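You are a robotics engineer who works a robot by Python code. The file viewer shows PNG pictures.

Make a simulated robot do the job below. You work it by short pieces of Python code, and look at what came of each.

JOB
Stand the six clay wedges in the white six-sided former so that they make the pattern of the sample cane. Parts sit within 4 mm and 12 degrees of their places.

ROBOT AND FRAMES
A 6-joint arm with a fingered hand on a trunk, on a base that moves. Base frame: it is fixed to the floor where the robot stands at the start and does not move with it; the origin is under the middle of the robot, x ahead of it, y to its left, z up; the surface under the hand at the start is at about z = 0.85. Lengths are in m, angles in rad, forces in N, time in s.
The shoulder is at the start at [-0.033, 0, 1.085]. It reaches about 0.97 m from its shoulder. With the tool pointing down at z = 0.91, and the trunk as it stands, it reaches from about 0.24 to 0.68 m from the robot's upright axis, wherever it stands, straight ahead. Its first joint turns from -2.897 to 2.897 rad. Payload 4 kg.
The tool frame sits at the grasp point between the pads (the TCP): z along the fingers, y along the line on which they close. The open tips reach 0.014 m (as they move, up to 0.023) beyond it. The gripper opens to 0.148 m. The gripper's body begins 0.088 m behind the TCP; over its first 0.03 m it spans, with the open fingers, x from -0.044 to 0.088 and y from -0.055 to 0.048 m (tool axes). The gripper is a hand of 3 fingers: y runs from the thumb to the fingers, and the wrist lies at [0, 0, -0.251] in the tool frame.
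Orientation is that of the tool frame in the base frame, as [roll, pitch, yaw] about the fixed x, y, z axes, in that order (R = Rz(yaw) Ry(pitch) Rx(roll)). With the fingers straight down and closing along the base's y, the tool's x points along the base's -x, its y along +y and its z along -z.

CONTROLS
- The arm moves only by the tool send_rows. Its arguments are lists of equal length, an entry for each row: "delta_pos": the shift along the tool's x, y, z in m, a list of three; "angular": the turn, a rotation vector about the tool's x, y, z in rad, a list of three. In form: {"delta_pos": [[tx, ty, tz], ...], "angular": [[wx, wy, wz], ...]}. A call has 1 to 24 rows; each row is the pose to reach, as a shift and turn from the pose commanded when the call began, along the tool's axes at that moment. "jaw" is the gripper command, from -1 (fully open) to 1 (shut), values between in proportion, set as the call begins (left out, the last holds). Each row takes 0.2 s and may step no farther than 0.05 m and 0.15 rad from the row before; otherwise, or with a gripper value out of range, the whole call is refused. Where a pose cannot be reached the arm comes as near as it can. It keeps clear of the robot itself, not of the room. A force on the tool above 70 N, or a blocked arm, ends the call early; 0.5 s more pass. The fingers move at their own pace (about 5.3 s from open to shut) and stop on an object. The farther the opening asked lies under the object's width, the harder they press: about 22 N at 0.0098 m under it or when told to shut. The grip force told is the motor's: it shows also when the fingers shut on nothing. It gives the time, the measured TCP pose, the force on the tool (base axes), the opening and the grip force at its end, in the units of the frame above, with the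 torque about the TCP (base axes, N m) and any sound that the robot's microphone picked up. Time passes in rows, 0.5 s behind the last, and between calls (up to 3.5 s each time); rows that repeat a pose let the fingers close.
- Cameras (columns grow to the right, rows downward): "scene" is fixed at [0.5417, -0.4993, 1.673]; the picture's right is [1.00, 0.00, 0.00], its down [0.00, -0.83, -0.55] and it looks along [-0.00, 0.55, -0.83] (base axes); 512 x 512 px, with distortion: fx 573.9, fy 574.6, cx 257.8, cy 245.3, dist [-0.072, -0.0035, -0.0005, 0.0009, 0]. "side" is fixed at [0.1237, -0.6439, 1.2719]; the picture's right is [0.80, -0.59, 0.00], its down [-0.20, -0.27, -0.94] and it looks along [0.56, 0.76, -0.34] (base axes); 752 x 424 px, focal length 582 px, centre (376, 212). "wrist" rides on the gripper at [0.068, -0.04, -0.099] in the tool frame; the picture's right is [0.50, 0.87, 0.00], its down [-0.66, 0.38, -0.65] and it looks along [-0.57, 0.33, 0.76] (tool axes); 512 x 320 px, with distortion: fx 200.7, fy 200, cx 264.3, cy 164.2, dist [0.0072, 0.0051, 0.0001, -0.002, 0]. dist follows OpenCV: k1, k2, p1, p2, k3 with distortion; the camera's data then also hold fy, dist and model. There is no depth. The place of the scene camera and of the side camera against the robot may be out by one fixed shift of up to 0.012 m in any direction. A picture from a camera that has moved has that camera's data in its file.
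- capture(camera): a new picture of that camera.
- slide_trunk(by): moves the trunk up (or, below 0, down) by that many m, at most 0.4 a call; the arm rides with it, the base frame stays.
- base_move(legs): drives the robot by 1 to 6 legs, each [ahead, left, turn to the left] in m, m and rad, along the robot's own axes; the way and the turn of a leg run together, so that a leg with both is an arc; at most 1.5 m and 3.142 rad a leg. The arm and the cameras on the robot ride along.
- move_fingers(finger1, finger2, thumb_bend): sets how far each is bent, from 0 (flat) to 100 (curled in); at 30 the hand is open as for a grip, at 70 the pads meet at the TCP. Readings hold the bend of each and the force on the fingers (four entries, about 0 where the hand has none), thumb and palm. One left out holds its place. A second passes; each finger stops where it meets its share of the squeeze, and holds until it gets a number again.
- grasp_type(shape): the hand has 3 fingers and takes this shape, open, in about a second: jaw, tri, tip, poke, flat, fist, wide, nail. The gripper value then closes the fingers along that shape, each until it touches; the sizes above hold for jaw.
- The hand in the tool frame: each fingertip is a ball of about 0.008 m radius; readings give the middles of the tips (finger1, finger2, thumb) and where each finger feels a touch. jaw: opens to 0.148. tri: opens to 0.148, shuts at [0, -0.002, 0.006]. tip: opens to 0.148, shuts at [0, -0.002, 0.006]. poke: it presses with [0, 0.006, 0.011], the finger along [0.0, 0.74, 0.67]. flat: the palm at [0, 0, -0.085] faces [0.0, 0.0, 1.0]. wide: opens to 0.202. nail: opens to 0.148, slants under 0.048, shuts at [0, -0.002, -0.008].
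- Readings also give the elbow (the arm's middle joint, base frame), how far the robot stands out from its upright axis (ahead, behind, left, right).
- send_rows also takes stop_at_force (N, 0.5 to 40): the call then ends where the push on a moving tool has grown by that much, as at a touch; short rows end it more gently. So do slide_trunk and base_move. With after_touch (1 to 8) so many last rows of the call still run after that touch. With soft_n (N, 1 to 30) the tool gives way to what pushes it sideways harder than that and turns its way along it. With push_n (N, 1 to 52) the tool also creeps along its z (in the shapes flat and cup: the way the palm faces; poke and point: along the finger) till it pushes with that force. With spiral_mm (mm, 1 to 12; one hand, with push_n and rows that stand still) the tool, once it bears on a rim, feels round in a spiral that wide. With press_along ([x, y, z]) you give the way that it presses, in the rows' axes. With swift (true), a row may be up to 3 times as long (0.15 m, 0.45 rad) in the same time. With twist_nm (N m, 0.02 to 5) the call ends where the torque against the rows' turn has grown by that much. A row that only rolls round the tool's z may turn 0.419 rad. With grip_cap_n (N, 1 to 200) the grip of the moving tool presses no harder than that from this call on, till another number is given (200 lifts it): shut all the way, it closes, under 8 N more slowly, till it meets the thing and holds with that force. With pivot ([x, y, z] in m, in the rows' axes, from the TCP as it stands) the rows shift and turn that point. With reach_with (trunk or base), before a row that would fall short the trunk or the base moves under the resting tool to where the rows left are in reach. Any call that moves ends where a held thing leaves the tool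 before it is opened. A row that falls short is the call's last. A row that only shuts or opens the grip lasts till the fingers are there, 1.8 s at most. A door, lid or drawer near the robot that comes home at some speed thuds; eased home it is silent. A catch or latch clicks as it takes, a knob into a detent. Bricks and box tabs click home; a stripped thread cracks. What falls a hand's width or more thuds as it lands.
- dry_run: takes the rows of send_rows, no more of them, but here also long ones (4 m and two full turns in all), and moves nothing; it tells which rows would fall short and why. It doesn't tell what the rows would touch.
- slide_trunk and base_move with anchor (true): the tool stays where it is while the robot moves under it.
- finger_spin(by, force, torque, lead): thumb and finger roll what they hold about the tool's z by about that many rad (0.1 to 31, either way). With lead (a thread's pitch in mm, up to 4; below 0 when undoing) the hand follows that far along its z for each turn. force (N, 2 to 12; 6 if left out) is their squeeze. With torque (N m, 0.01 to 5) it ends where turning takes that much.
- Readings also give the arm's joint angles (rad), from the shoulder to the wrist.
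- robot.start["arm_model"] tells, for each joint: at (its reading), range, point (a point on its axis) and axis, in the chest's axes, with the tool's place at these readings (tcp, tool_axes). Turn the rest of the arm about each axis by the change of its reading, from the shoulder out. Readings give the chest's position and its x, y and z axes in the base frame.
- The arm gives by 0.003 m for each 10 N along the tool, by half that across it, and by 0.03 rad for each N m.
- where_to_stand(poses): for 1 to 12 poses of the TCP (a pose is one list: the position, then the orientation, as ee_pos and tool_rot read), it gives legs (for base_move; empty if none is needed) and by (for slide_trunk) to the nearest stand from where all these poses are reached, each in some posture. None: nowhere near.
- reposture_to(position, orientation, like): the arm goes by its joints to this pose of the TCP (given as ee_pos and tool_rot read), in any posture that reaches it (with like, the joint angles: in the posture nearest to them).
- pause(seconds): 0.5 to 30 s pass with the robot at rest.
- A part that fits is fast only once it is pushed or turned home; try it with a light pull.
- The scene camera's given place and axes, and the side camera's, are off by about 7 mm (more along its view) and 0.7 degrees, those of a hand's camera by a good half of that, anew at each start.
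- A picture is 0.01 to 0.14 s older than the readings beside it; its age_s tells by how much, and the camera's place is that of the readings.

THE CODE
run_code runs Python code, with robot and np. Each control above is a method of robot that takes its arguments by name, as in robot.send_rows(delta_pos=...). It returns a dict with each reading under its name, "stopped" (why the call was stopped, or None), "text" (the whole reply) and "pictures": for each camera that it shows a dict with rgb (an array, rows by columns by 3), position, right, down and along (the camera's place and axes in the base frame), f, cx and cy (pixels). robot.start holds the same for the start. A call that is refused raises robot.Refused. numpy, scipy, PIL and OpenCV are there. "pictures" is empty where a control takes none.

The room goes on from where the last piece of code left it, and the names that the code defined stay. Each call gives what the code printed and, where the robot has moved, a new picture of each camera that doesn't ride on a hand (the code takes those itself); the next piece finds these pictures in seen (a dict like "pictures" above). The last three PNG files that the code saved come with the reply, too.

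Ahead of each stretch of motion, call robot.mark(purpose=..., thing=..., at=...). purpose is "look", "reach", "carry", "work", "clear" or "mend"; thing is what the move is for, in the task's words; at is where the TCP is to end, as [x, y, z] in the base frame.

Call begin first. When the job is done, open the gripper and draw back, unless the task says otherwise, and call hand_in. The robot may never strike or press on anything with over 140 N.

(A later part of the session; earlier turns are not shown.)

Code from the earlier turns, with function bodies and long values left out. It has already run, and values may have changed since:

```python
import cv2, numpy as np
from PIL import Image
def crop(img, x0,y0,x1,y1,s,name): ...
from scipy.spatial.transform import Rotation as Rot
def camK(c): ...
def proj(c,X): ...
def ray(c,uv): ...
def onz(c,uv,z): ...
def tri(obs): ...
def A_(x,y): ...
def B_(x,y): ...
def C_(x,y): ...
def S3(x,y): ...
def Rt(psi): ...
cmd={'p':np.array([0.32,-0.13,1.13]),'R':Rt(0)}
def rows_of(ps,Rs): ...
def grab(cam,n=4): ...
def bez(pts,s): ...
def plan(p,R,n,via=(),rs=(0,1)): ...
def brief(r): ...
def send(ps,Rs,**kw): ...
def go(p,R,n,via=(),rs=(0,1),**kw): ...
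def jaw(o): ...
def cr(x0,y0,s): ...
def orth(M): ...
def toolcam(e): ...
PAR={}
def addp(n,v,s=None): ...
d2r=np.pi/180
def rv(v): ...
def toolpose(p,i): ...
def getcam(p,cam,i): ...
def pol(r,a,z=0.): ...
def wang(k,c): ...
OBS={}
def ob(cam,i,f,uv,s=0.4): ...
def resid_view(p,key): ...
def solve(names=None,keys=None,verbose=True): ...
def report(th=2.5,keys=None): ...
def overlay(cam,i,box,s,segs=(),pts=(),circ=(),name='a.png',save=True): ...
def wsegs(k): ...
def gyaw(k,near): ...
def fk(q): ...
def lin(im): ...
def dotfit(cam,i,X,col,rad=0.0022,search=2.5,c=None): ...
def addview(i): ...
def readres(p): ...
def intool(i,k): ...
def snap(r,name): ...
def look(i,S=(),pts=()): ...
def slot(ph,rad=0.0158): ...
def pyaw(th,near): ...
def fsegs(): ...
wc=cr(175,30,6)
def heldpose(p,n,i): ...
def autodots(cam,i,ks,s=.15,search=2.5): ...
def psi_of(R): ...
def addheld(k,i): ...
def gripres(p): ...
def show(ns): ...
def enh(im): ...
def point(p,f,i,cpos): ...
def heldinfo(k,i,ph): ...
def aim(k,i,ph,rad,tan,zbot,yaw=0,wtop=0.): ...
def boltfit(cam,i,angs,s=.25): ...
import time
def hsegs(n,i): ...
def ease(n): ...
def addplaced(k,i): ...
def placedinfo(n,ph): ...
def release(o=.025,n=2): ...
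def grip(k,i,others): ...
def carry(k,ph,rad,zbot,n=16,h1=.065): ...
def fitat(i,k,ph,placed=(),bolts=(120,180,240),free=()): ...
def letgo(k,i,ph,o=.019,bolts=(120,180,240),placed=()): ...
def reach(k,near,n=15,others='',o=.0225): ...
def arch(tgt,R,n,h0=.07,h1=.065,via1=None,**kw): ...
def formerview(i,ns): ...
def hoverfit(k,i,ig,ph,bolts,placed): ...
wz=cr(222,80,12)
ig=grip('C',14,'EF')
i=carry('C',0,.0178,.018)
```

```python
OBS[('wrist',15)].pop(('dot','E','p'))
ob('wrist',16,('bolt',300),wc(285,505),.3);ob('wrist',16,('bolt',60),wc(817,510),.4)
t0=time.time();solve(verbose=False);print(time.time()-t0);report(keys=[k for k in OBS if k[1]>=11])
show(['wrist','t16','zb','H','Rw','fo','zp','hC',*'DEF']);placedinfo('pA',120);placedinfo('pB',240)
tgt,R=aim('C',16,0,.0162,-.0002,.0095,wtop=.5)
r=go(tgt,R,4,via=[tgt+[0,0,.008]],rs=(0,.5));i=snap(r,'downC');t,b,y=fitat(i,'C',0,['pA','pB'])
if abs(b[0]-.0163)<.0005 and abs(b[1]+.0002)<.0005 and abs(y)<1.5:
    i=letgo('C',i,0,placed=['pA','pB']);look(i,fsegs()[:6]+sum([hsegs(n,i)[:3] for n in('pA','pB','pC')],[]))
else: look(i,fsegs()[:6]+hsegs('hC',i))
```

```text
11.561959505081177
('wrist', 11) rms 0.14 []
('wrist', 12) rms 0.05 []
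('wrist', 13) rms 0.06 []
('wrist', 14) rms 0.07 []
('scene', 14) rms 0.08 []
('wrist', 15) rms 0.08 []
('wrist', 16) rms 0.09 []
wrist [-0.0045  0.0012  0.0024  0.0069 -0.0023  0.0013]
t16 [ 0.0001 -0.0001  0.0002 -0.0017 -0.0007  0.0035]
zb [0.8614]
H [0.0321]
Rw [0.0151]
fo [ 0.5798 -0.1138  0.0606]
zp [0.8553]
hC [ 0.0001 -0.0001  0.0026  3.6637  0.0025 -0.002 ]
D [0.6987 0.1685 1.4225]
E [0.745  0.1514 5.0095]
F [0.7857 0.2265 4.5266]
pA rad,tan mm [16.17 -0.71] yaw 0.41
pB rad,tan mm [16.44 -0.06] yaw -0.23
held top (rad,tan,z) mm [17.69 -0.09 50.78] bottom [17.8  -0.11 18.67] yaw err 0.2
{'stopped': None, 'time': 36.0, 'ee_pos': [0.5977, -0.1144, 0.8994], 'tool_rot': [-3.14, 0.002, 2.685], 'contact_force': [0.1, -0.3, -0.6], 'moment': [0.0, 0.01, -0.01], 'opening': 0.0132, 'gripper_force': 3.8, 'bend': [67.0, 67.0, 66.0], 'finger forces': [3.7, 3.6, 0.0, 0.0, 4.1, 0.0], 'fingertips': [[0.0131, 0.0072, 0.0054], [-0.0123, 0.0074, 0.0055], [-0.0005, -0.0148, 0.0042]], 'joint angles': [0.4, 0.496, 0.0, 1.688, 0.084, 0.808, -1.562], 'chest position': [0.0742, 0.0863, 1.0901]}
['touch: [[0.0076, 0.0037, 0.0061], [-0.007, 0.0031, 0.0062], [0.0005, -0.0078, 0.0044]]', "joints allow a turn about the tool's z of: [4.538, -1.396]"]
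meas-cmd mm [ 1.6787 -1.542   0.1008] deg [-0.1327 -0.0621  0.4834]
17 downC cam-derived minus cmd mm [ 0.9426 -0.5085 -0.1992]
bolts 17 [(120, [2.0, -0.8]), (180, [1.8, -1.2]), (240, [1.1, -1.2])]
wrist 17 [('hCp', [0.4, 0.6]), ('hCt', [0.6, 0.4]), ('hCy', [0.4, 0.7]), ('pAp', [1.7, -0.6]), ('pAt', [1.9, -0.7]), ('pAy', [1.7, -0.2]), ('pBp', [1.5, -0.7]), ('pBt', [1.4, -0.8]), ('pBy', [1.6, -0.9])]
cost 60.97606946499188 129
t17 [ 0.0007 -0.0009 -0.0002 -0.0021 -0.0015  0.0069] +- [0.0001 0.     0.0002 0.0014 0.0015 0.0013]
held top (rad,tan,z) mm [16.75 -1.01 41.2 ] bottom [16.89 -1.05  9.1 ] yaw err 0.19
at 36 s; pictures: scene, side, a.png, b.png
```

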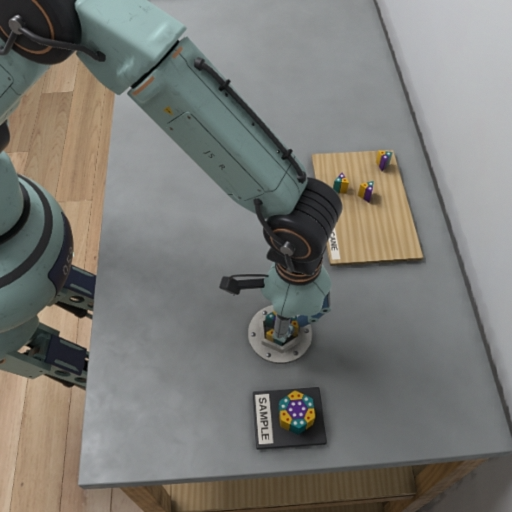

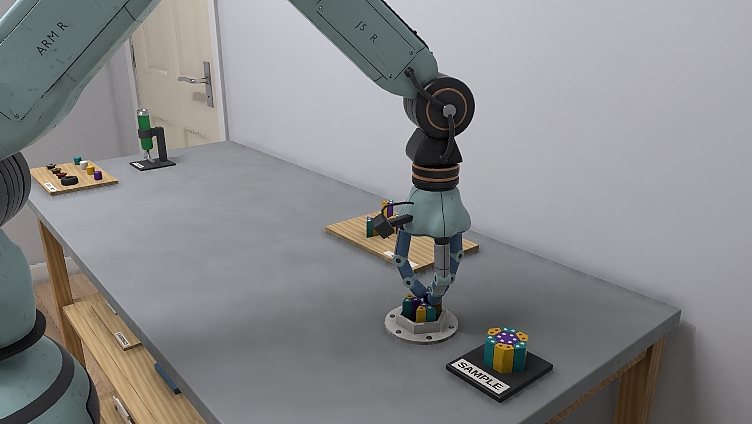

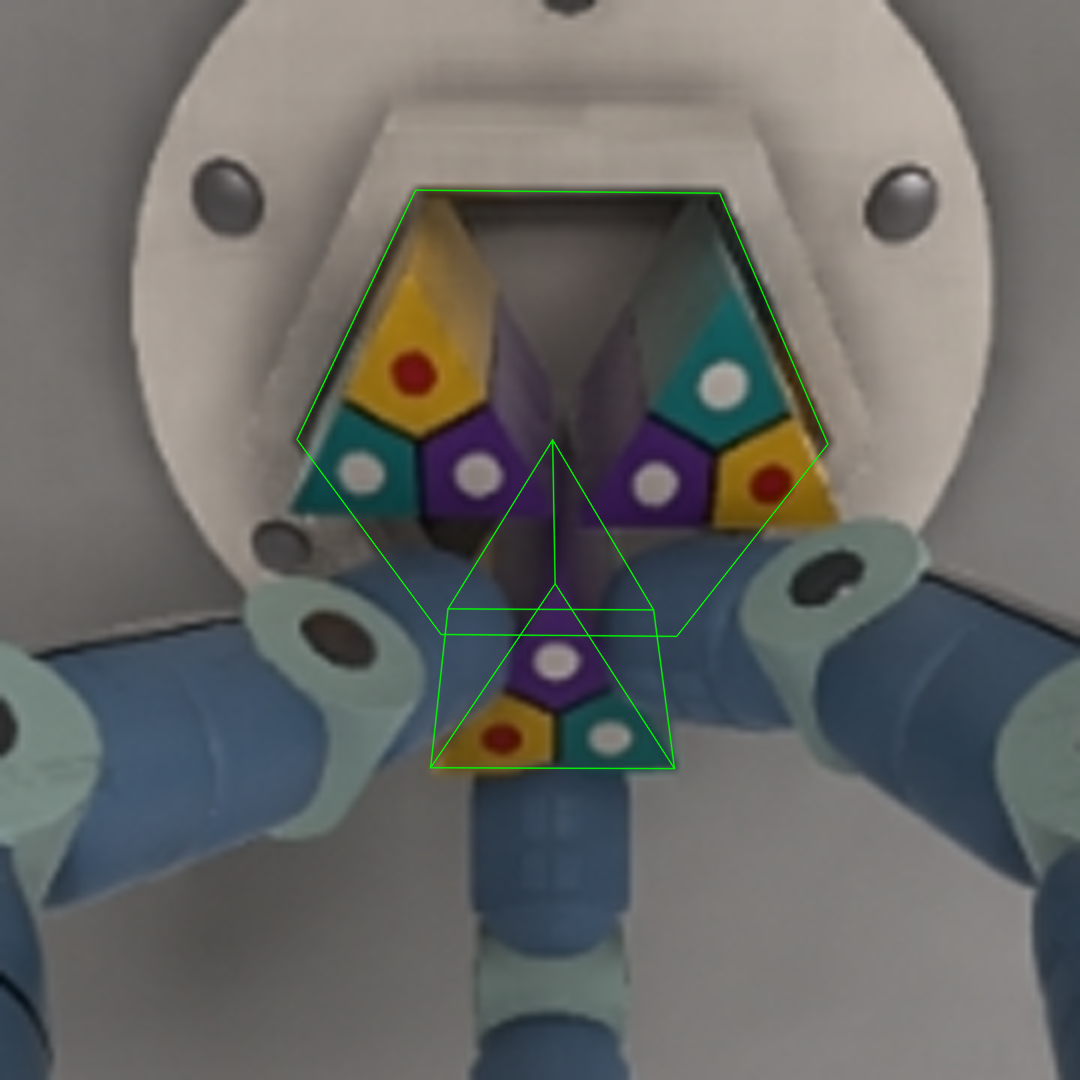

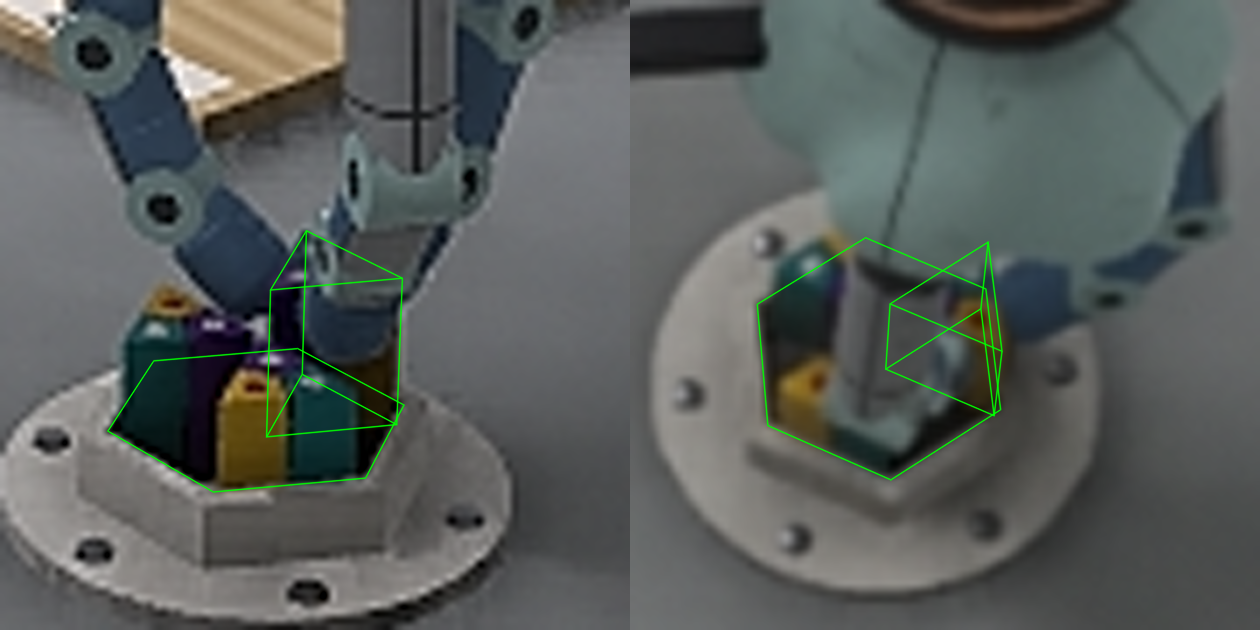

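```python
def gam(im,g=.55): return (255*np.clip(im/140.,0,1)**g).astype(np.uint8)
def vpts(n,i): 
    return [point(PAR,('hbot',n,c),i,None)*(1-s)+point(PAR,('htop',n,c),i,None)*s for c in 'pty' for s in (0,.5,1)]
Image.fromarray(np.hstack([enh(gam(overlay('wrist',j,(247,92,289,146),15,pts=vpts('hC',j),save=False))) for j in (15,16,17)])).save('a.png')
```

```text
at 36 s; pictures: a.png
```

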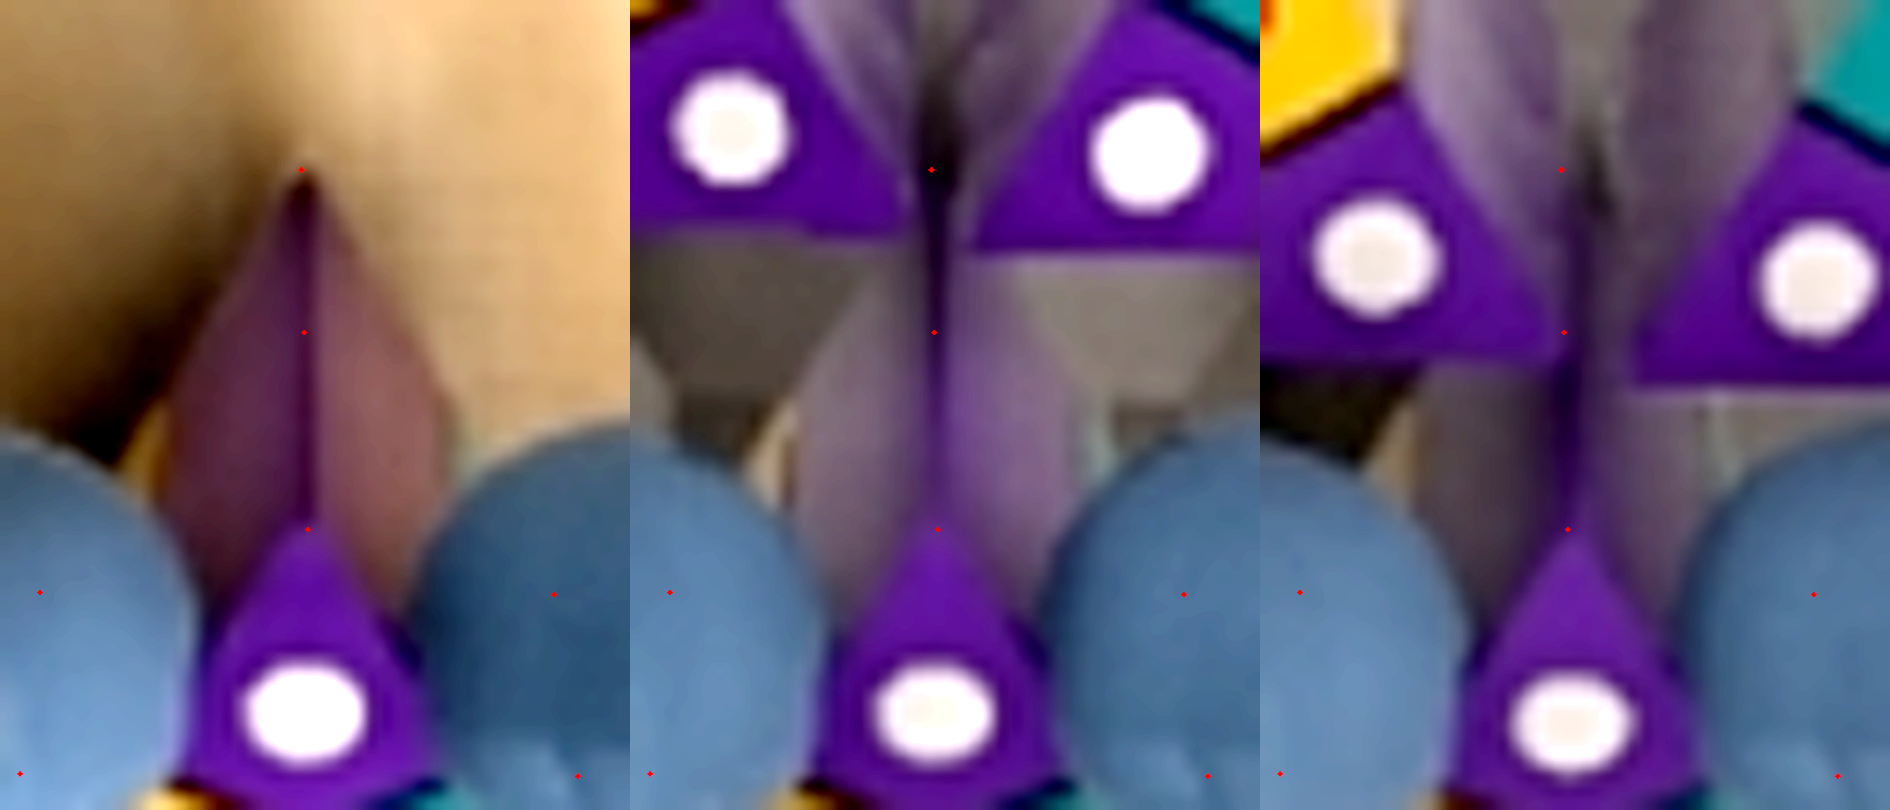

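```python
for f in [f for f in OBS[('wrist',17)] if f[0]=='hdot']: OBS[('wrist',17)].pop(f)
i=letgo('C',17,0,placed=['pA','pB']);look(i,fsegs()[:6]+sum([hsegs(n,i)[:3] for n in('pA','pB','pC')],[]))
```

```text
{'stopped': None, 'time': 37.0, 'ee_pos': [0.5977, -0.1143, 0.8998], 'tool_rot': [-3.14, 0.004, 2.685], 'contact_force': [0.4, 0.2, 0.6], 'moment': [0.0, 0.02, 0.01], 'opening': 0.0183, 'gripper_force': 0.1, 'bend': [65.0, 65.0, 65.0], 'finger forces': [0.0, 0.0, 0.0, 0.1, 0.0, 0.1], 'fingertips': [[0.0151, 0.0079, 0.006], [-0.0145, 0.0086, 0.0055], [0.0, -0.0161, 0.006]], 'joint angles': [0.4, 0.496, 0.0, 1.688, 0.084, 0.808, -1.562], 'chest position': [0.0742, 0.0863, 1.0901]}
['mean force: [0.02, 0.1, -0.26]', "joints allow a turn about the tool's z of: [4.538, -1.396]"]
meas-cmd mm [ 1.6787 -1.442   0.5008] deg [-0.1836 -0.1647  0.4833]
18 relC cam-derived minus cmd mm [ 0.9426 -0.5085  0.1008]
bolts 18 [(120, [0.0, -0.3]), (180, [-0.1, -0.1]), (240, [-0.0, -0.4])]
wrist 18 [('pCp', [-0.2, -0.9]), ('pCt', [-0.4, -0.7]), ('pCy', [-0.3, -0.8]), ('pAp', [-0.1, -0.2]), ('pAt', [-0.1, -0.2]), ('pAy', [-0.2, 0.1]), ('pBp', [-0.0, -0.3]), ('pBt', [-0.0, -0.3]), ('pBy', [-0.0, -0.3])]
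cost 47.39926648176125 138
t18 [ 0.0007 -0.0008  0.     -0.0026 -0.0024  0.007 ] +- [0.0001 0.     0.0002 0.0014 0.0015 0.0013]
pC [ 0.5963 -0.114  -3.0864] +- [0.0001 0.0001 0.0095]
pC rad,tan mm [16.45 -1.22] yaw -0.31
at 37 s; pictures: scene, side, a.png, b.png
```

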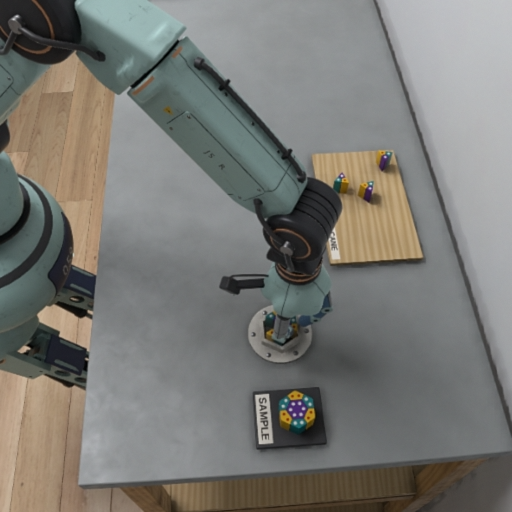

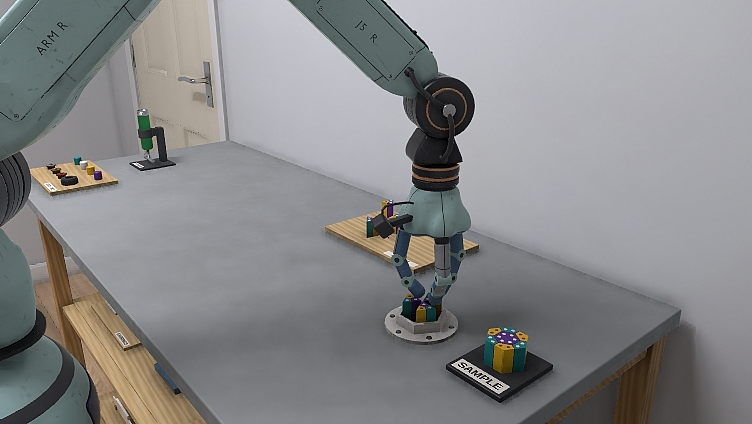

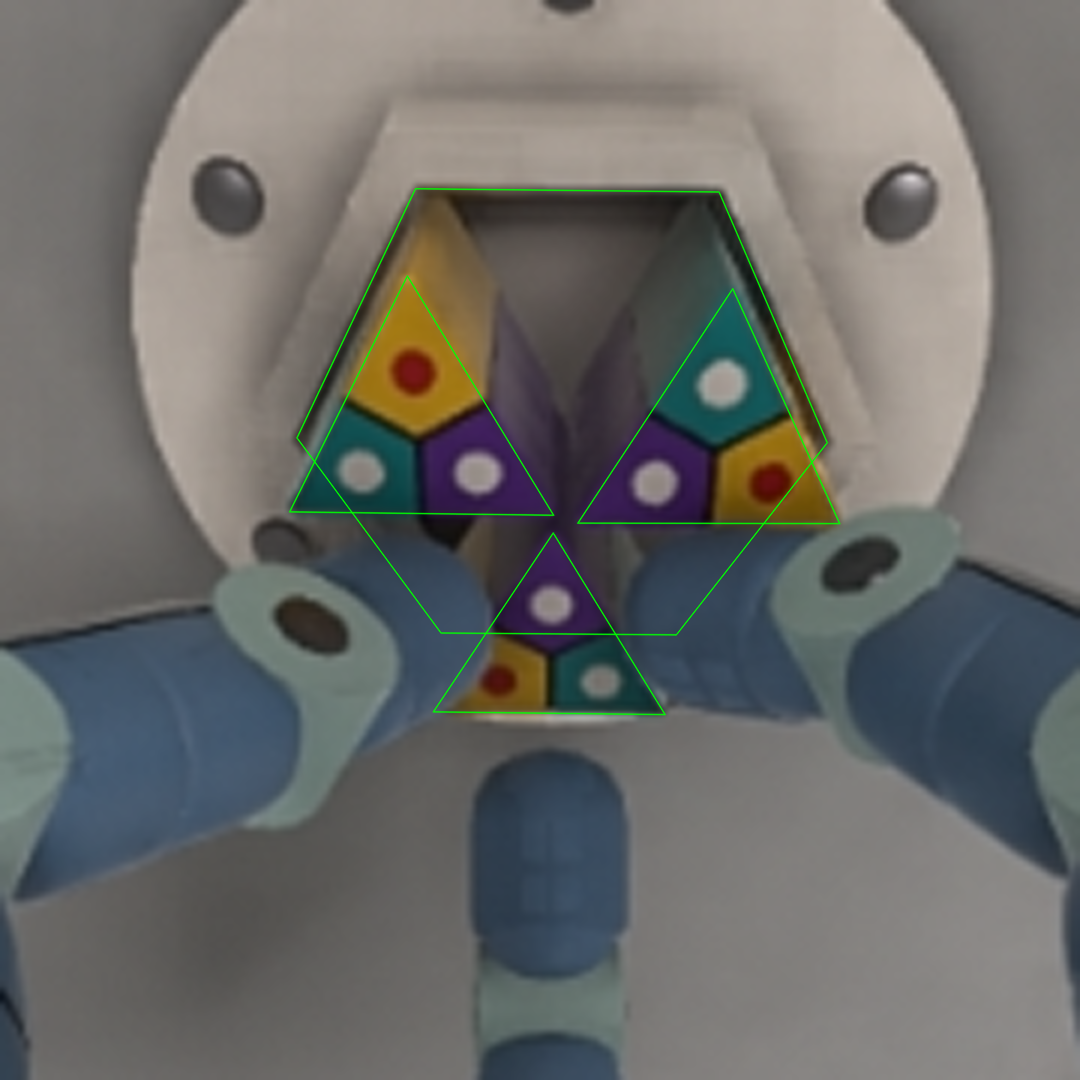

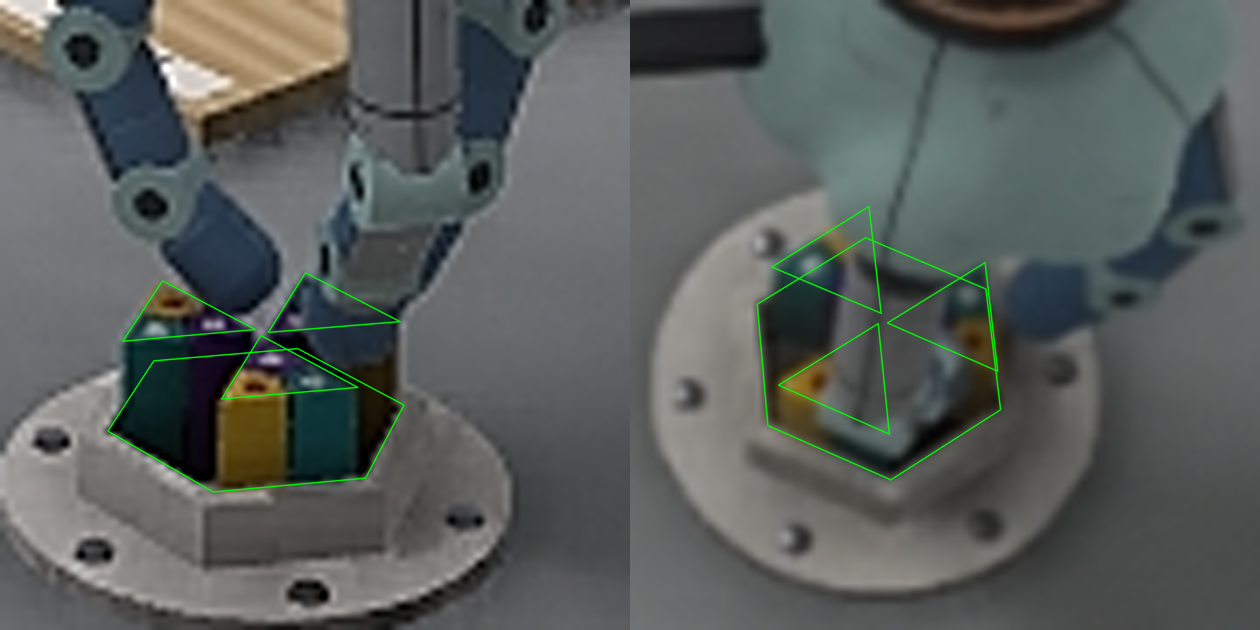

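```python
i=reach('D',-8,15,'EF');iD=i
look(i,sum([wsegs(k) for k in 'DEF'],[]))
formerview(i,['pA','pB','pC']);autodots('scene',i,['pA','pB','pC'],search=1)
```

```text
[0.6987 0.1685 0.8963] -8.4954218292404
{'stopped': None, 'time': 40.4, 'ee_pos': [0.7004, 0.1682, 0.8975], 'tool_rot': [-3.141, 0.001, 2.992], 'contact_force': [0.1, -0.4, -0.6], 'moment': [0.0, -0.03, 0.02], 'opening': 0.0212, 'gripper_force': 0.1, 'bend': [64.0, 64.0, 64.0], 'finger forces': [0.1, 0.0, 0.0, 0.0, 0.0, 0.0], 'fingertips': [[0.0163, 0.0101, 0.0067], [-0.0158, 0.0098, 0.0066], [-0.0003, -0.0192, 0.0062]], 'joint angles': [-0.14, 0.648, 0.0, 1.377, -0.03, 0.955, -1.262], 'chest position': [0.0742, 0.0863, 1.0901]}
["joints allow a turn about the tool's z of: [4.189, -1.745]"]
meas-cmd mm [ 1.6581 -0.2672  1.1501] deg [-0.0421 -0.0516 -0.0756]
19 atD cam-derived minus cmd mm [0.2158 2.3743 0.7501]
wrist 19 [('Dp', [0.1, -2.0]), ('Dt', [-0.0, -2.2]), ('Dy', [-0.0, -2.0]), ('Ep', [0.1, -1.3]), ('Et', [0.1, -1.3]), ('Ey', [0.1, -1.4]), ('Fp', [0.3, -1.1]), ('Ft', [0.4, -1.0]), ('Fy', [0.3, -1.1])]
cost 79.01469910668183 342
t19 [ 0.001   0.0003  0.0005 -0.0002 -0.0001 -0.0022] +- [0.0002 0.0001 0.0002 0.0013 0.0014 0.0011]
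D [0.6986 0.1684 1.431 ] +- [0.0001 0.0001 0.0084]
top centre in tool mm [ 1.0479 -0.5822  3.2821] world [-1.1229 -0.4191 -3.2822]
scene 19 [('pAp', [-0.1, 0.0]), ('pAt', [0.1, 0.1]), ('pAy', [-0.1, -0.1]), ('pBp', [-0.0, 0.0]), ('pBt', [0.0, 0.0]), ('pBy', [0.1, -0.0]), ('pCp', [-0.0, -0.0]), ('pCt', [-0.0, -0.0]), ('pCy', [-0.2, 0.1])]
at 40 s; pictures: scene, side, a.png, b.png, c.png
```

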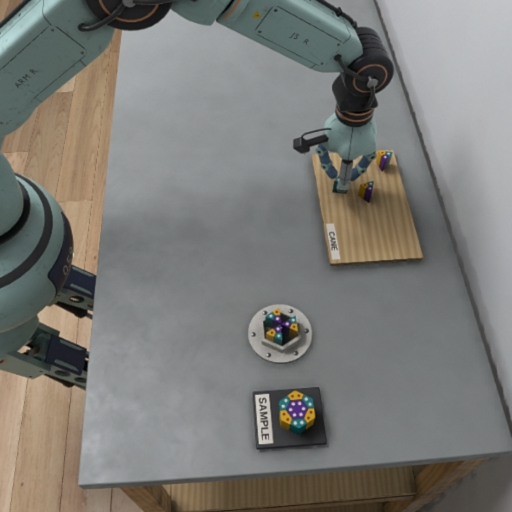

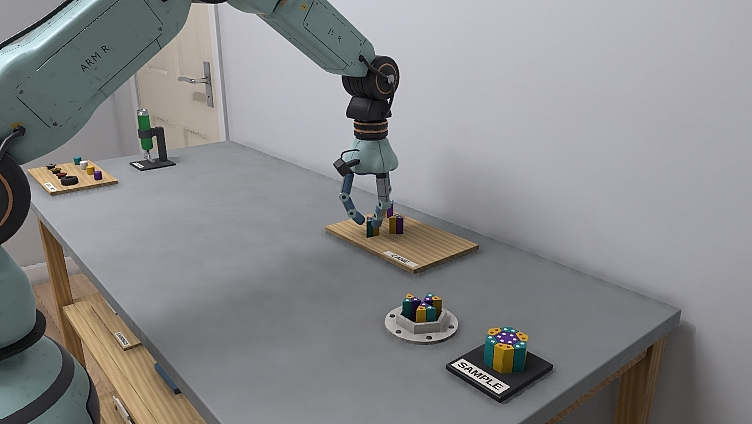

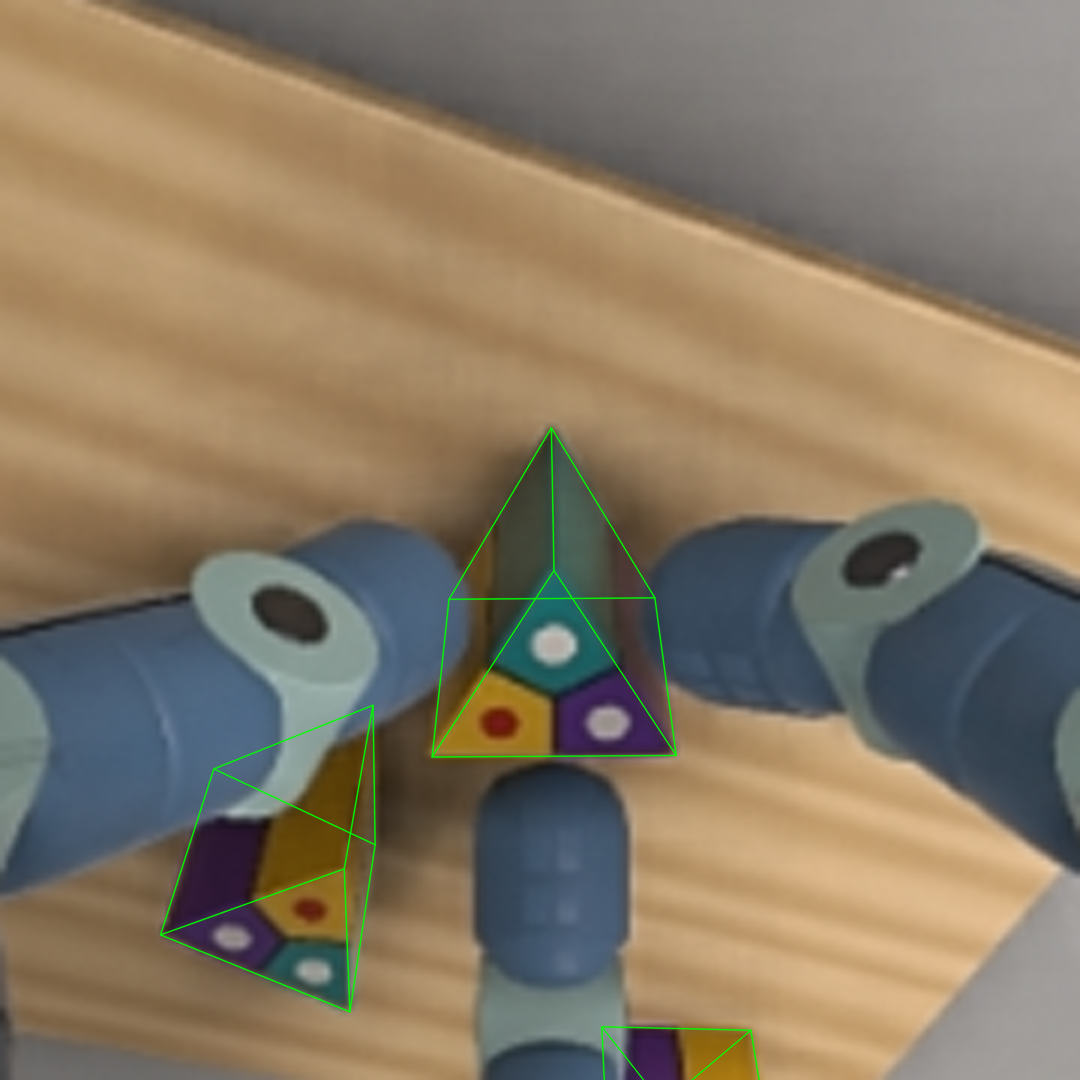

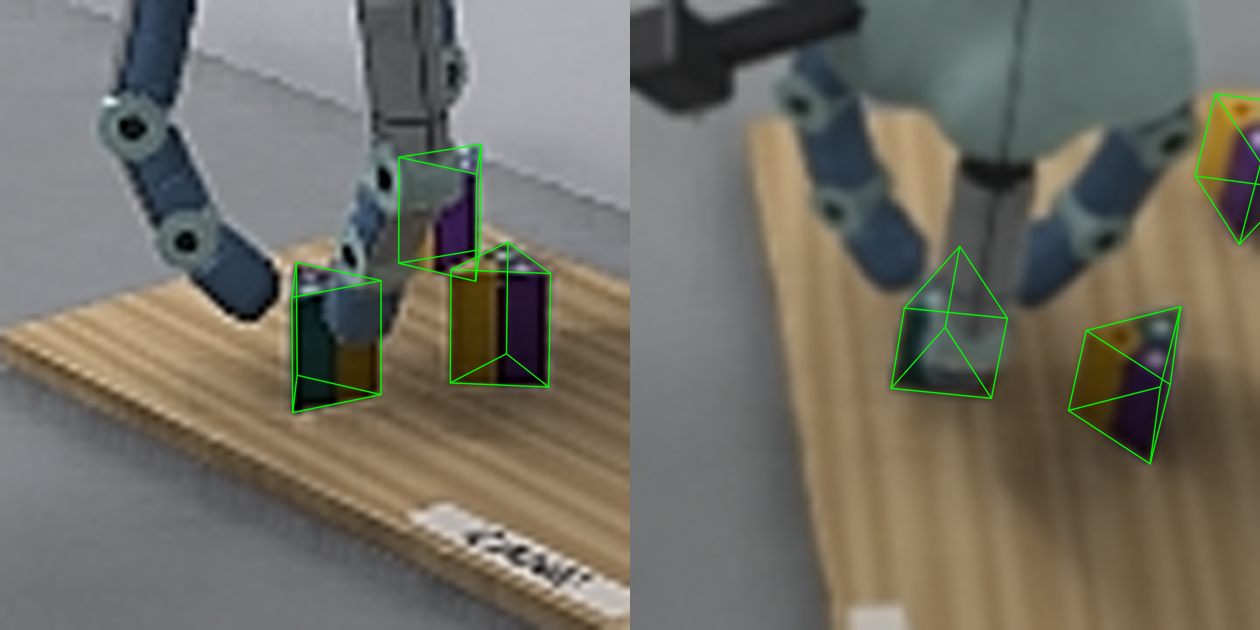

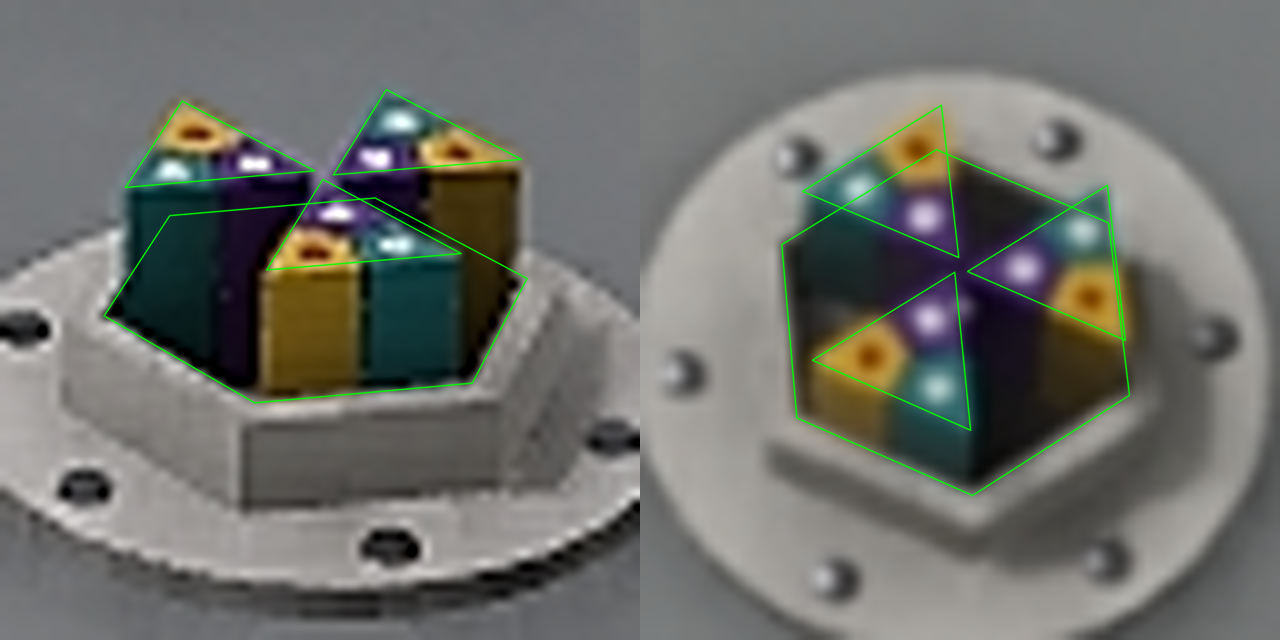

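```python
def grip(k,i,others):
    d=intool(i,k);tgt=cmd['p']+.75*np.array([d[0],d[1],d[2]+.0027]);tp,tR=toolpose(PAR,i)
    dy=gyaw(k,np.degrees(psi_of(tR)))-np.degrees(psi_of(tR));R=rv([0,0,dy*d2r*.8])@cmd['R'];print('dyaw',dy)
    r=send([tgt]*4,[R]*4,jaw=1,grip_cap_n=4);i=snap(r,'grip'+k);addheld(k,i)
    autodots('wrist',i,['h'+k]+list(others));solve(['t%d'%i,'h'+k],[('wrist',i)])
    ff=r['finger forces'];assert .010<r['opening']<.016 and min(ff[0],ff[1],ff[4])>2
    return i
ig=grip('D',iD,'EF')
i=carry('D',300,.0215,.019,n=17,h1=.075)
hoverfit('D',i,ig,300,[180,240,300],['pA','pB','pC'])
```

```text
top centre in tool mm [ 1.0479 -0.5822  3.2821] world [-1.1229 -0.4191 -3.2822]
dyaw 0.6087575467624617
{'stopped': None, 'time': 41.5, 'ee_pos': [0.6988, 0.1684, 0.8975], 'tool_rot': [-3.139, 0.004, 3.005], 'contact_force': [0.0, -0.2, -0.7], 'moment': [-0.03, -0.01, -0.02], 'opening': 0.012, 'gripper_force': 3.7, 'bend': [67.0, 67.0, 66.0], 'finger forces': [3.9, 4.0, 0.1, 0.0, 3.4, 0.0], 'fingertips': [[0.0118, 0.0075, 0.0054], [-0.012, 0.0061, 0.0054], [0.0004, -0.0153, 0.006]], 'joint angles': [-0.138, 0.644, 0.0, 1.386, -0.03, 0.949, -1.276], 'chest position': [0.0742, 0.0863, 1.0901]}
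['mean force: [0.0, -0.36, 0.31]', 'touch: [[0.0071, 0.0033, 0.0053], [-0.0062, 0.0034, 0.0057], [0.0001, -0.0078, 0.0058]]', "joints allow a turn about the tool's z of: [4.189, -1.745]"]
meas-cmd mm [0.9003 0.2471 1.5867] deg [-0.1787 -0.2065  0.1819]
20 gripD cam-derived minus cmd mm [-0.295   0.5137  1.4867]
wrist 20 [('hDp', [-0.3, -0.9]), ('hDt', [-0.2, -0.9]), ('hDy', [-0.3, -0.9]), ('Ep', [0.6, -1.3]), ('Et', [0.3, -1.3]), ('Ey', [0.5, -1.2]), ('Fp', [0.1, -1.1]), ('Ft', [0.1, -1.2]), ('Fy', [-0.2, -1.1])]
cost 46.88787044528238 148
t20 [ 0.0003 -0.0002  0.0009 -0.0016 -0.0031  0.0019] +- [0.0002 0.0001 0.0002 0.0014 0.0015 0.0012]
hD [-0.     -0.0002  0.0032  1.5652 -0.0024 -0.0003] +- [0.0002 0.0001 0.0002 0.0094 0.0106 0.0104]
[ 0.5917 -0.1318  0.9096] 33.79121312132804
{'stopped': None, 'time': 45.4, 'ee_pos': [0.5931, -0.132, 0.9088], 'tool_rot': [-3.141, -0.003, -2.552], 'contact_force': [0.1, -0.1, -0.7], 'moment': [-0.02, -0.03, 0.02], 'opening': 0.0124, 'gripper_force': 3.9, 'bend': [67.0, 67.0, 66.0], 'finger forces': [3.7, 3.6, 0.0, 0.1, 3.3, 0.1], 'fingertips': [[0.0118, 0.0075, 0.0054], [-0.012, 0.0061, 0.0054], [0.0004, -0.0153, 0.006]], 'joint angles': [0.436, 0.49, 0.0, 1.665, 0.089, 0.841, -2.648], 'chest position': [0.0742, 0.0863, 1.0901]}
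['touch: [[0.0069, 0.0032, 0.0056], [-0.007, 0.0026, 0.0062], [-0.0004, -0.0077, 0.0057]]', "joints allow a turn about the tool's z of: [5.585, -0.349]"]
meas-cmd mm [ 1.445  -0.2492 -0.8262] deg [-0.1238  0.124  -0.01  ]
21 overD cam-derived minus cmd mm [0.3265 1.6911 0.4738]
bolts 21 [(180, [0.5, -0.2]), (240, [0.0, -0.3])]
wrist 21 [('hDp', [-0.0, 0.3]), ('hDt', [0.1, 0.3]), ('hDy', [-0.2, 0.2]), ('pAy', [0.7, -0.1]), ('pBy', [0.2, -0.0]), ('pCp', [-3.6, 3.7])]
cost 70.51307327084311 152
t21 [ 0.0003  0.0001 -0.0003 -0.001   0.0015 -0.0013] +- [0.0001 0.0002 0.0003 0.0016 0.0015 0.0015]
hD [-0.0002 -0.0001  0.0032  1.554  -0.0017 -0.0015] +- [0.0001 0.0001 0.0002 0.0095 0.0106 0.0104]
held top (rad,tan,z) mm [21.65  0.5  50.82] bottom [21.7   0.49 18.71] yaw err -0.72
at 45 s; pictures: scene, side, a.png, b.png, c.png
```

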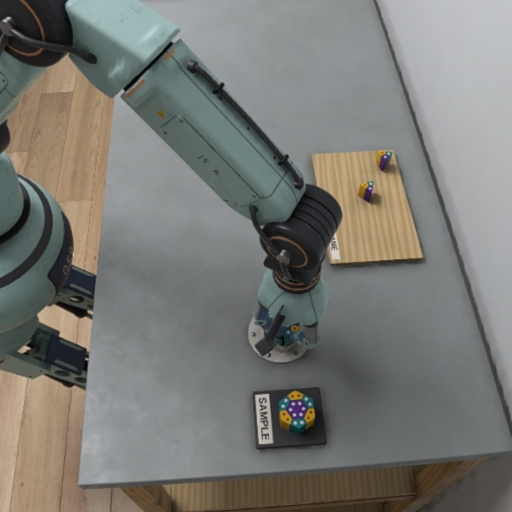

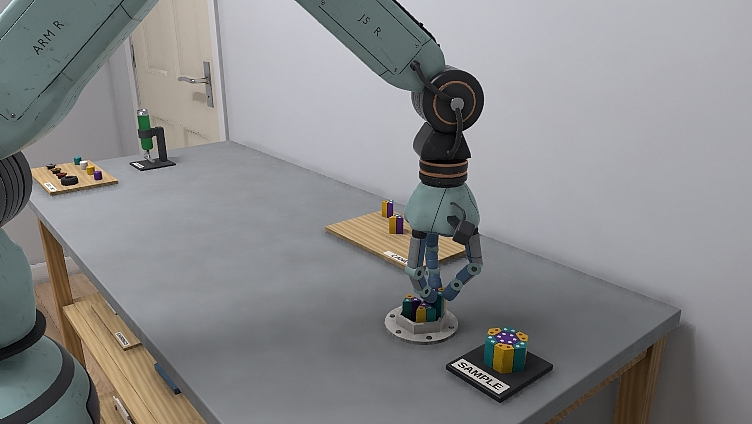

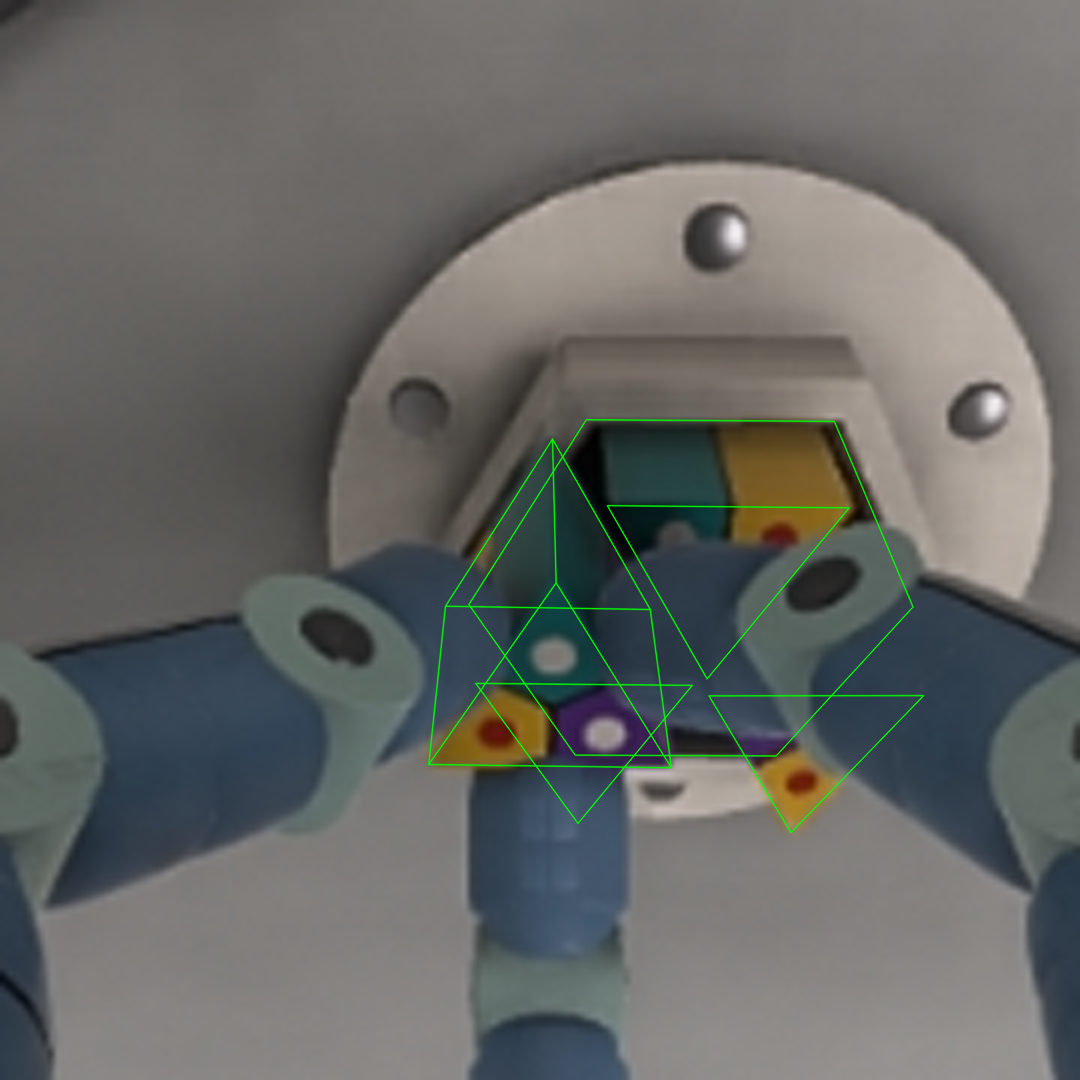

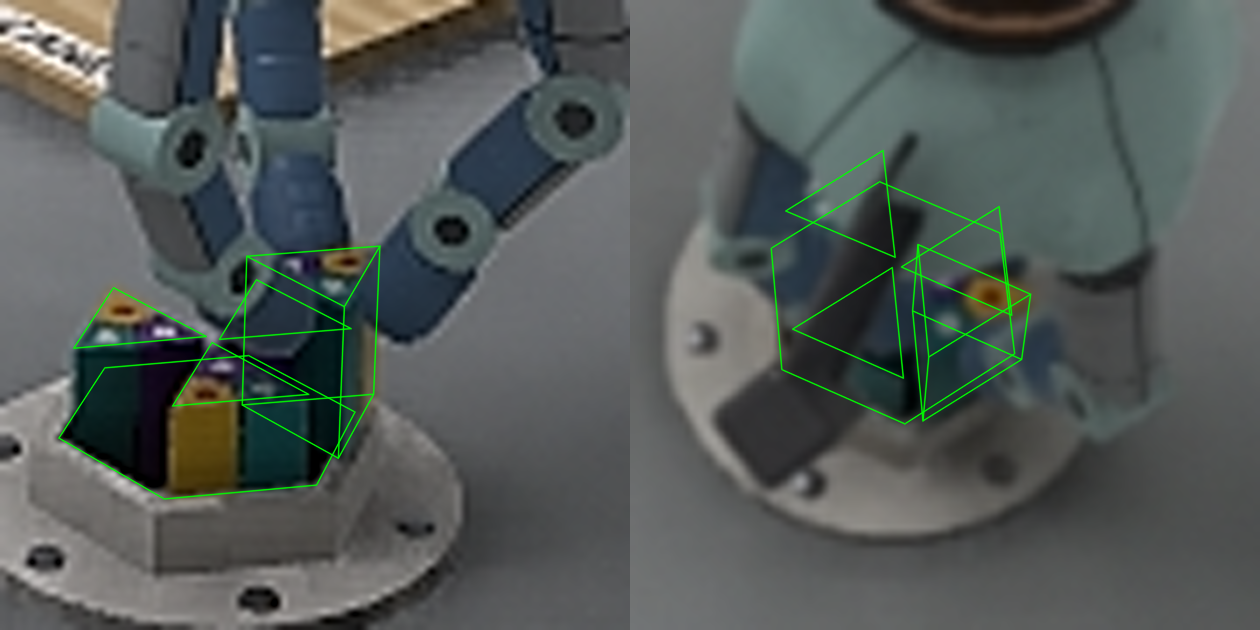

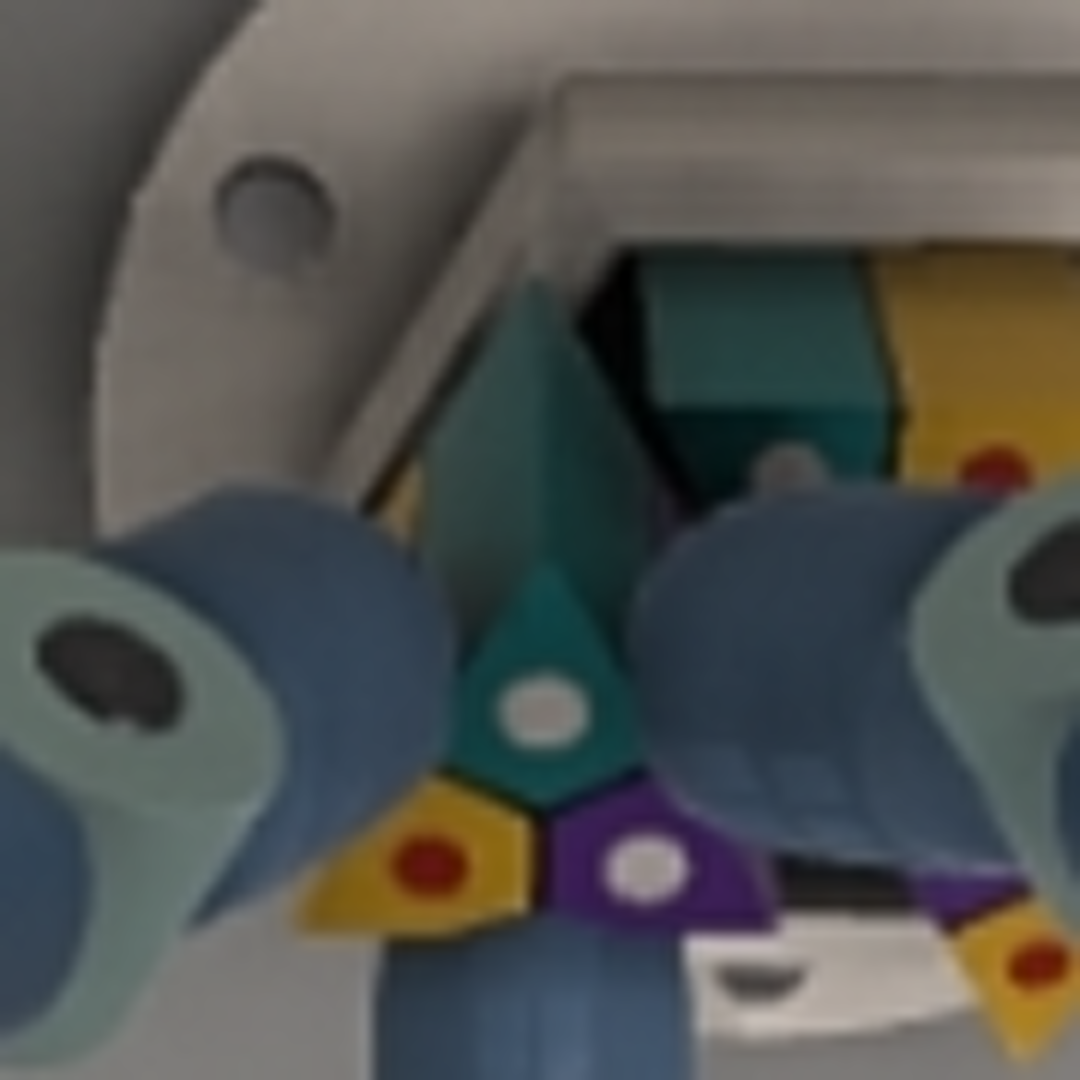

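```python
o=OBS[('wrist',21)];o.pop(('pdot','pC','p'));o.pop(('pdot','pB','y'))
for a,q in {300:(419,407),240:(717,237),180:(977,410)}.items(): ob('wrist',21,('bolt',a),wc(*q),.3)
ob('wrist',21,('hbot','hD','t'),wz(537,272),.3)
for f,q in {('ri',270):(586,420),('ri',210):(835,421)}.items(): ob('wrist',21,f,wc(*q),.4)
def vkeys(ns): return [k for k in OBS if any(f[1] in ns for f in OBS[k])]
solve(['t21','hD','pA','pB','pC'],vkeys(['hD','pA','pB','pC']));report(keys=[('wrist',21)])
def gapaim(nm,np_,ph):
    m,_=placedinfo(nm,ph-60);p,_=placedinfo(np_,ph+60);Rw=PAR['Rw'][0]
    lo=(m[0]-Rw)/2-m[1]*.866;hi=(p[0]-Rw)/2+p[1]*.866;print('room',lo*1000,hi*1000);return (hi-lo)/1.732
tD=gapaim('pB','pC',300)
tgt,R=aim('D',21,300,.0160,tD,.0118,wtop=.3)
r=go(tgt,R,6,via=[tgt+[0,0,.006],tgt+[0,0,.005]],rs=(0,.4));i=snap(r,'downD')
def fitat(i,k,ph,keep,bolts):
    PAR['t%d'%i]=PAR['t%d'%(i-1)].copy()
    boltfit('wrist',i,bolts);autodots('wrist',i,['h'+k,*{s[:2] for s in keep}])
    for f in list(OBS[('wrist',i)]):
        if f[0]=='pdot' and f[1]+f[2] not in keep: OBS[('wrist',i)].pop(f)
    solve(['t%d'%i],[('wrist',i)]);return heldinfo(k,i,ph)
fitat(i,'D',300,['pAy'],[180,240,300]);print(tD)
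look(i,fsegs()[:6]+hsegs('hD',i)+sum([hsegs(n,i)[:3] for n in('pA','pB','pC')],[]));overlay('wrist',i,(222,80,312,170),12,name='c.png');
```

```text
cost 61.2705584600519 289
t21 [ 0.0007  0.0002 -0.0003 -0.0011  0.0011 -0.0002] +- [0.0001 0.0002 0.0002 0.0016 0.0016 0.0015]
hD [-0.0001 -0.0001  0.0031  1.5545 -0.009   0.0027] +- [0.0001 0.0001 0.0002 0.0095 0.007  0.0071]
pA [ 0.5715 -0.0999 -0.9828] +- [0.     0.     0.0041]
pB [ 0.5724 -0.1285  1.1044] +- [0.     0.     0.0039]
pC [ 0.5963 -0.114  -3.088 ] +- [0.0001 0.0001 0.0087]
('wrist', 21) rms 0.22 []
pB rad,tan mm [16.44 -0.06] yaw -0.19
pC rad,tan mm [16.43 -1.22] yaw -0.4
room 0.7077779478334173 -0.40883172106775967
held top (rad,tan,z) mm [21.86  0.81 50.84] bottom [22.16  0.67 18.74] yaw err -0.62
{'stopped': None, 'time': 46.7, 'ee_pos': [0.5887, -0.1284, 0.9043], 'tool_rot': [3.14, -0.001, -2.542], 'contact_force': [0.1, 0.0, -0.4], 'moment': [0.0, 0.0, 0.03], 'opening': 0.0124, 'gripper_force': 4.3, 'bend': [67.0, 67.0, 66.0], 'finger forces': [3.6, 3.1, 0.0, 0.0, 3.3, 0.0], 'fingertips': [[0.0118, 0.0075, 0.0054], [-0.0121, 0.0069, 0.005], [0.0004, -0.0153, 0.006]], 'joint angles': [0.433, 0.489, 0.0, 1.691, 0.091, 0.819, -2.655], 'chest position': [0.0742, 0.0863, 1.0901]}
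['touch: [[0.007, 0.0032, 0.0062], [-0.0066, 0.0034, 0.006], [0.0002, -0.0075, 0.0058]]', "joints allow a turn about the tool's z of: [5.585, -0.349]"]
meas-cmd mm [ 1.5268 -0.9629  1.6141] deg [ 0.0429  0.0988 -0.0612]
22 downD cam-derived minus cmd mm [2.1293 0.6509 0.6141]
bolts 22 [(180, [-0.3, 0.1]), (240, [-0.2, 0.2])]
wrist 22 [('hDp', [0.3, -0.3]), ('hDt', [-0.2, -0.2]), ('hDy', [0.2, 0.1]), ('pAp', [0.7, -0.7]), ('pAy', [0.5, -0.5])]
cost 56.63880986171275 148
t22 [ 0.0007 -0.0005  0.0007  0.0005  0.0019 -0.0016] +- [0.0001 0.0002 0.0002 0.0016 0.0016 0.0015]
held top (rad,tan,z) mm [16.35 -0.86 44.97] bottom [16.59 -0.98 12.86] yaw err -0.08
-0.0006446938042154601
at 47 s; pictures: scene, side, a.png, b.png, c.png
```

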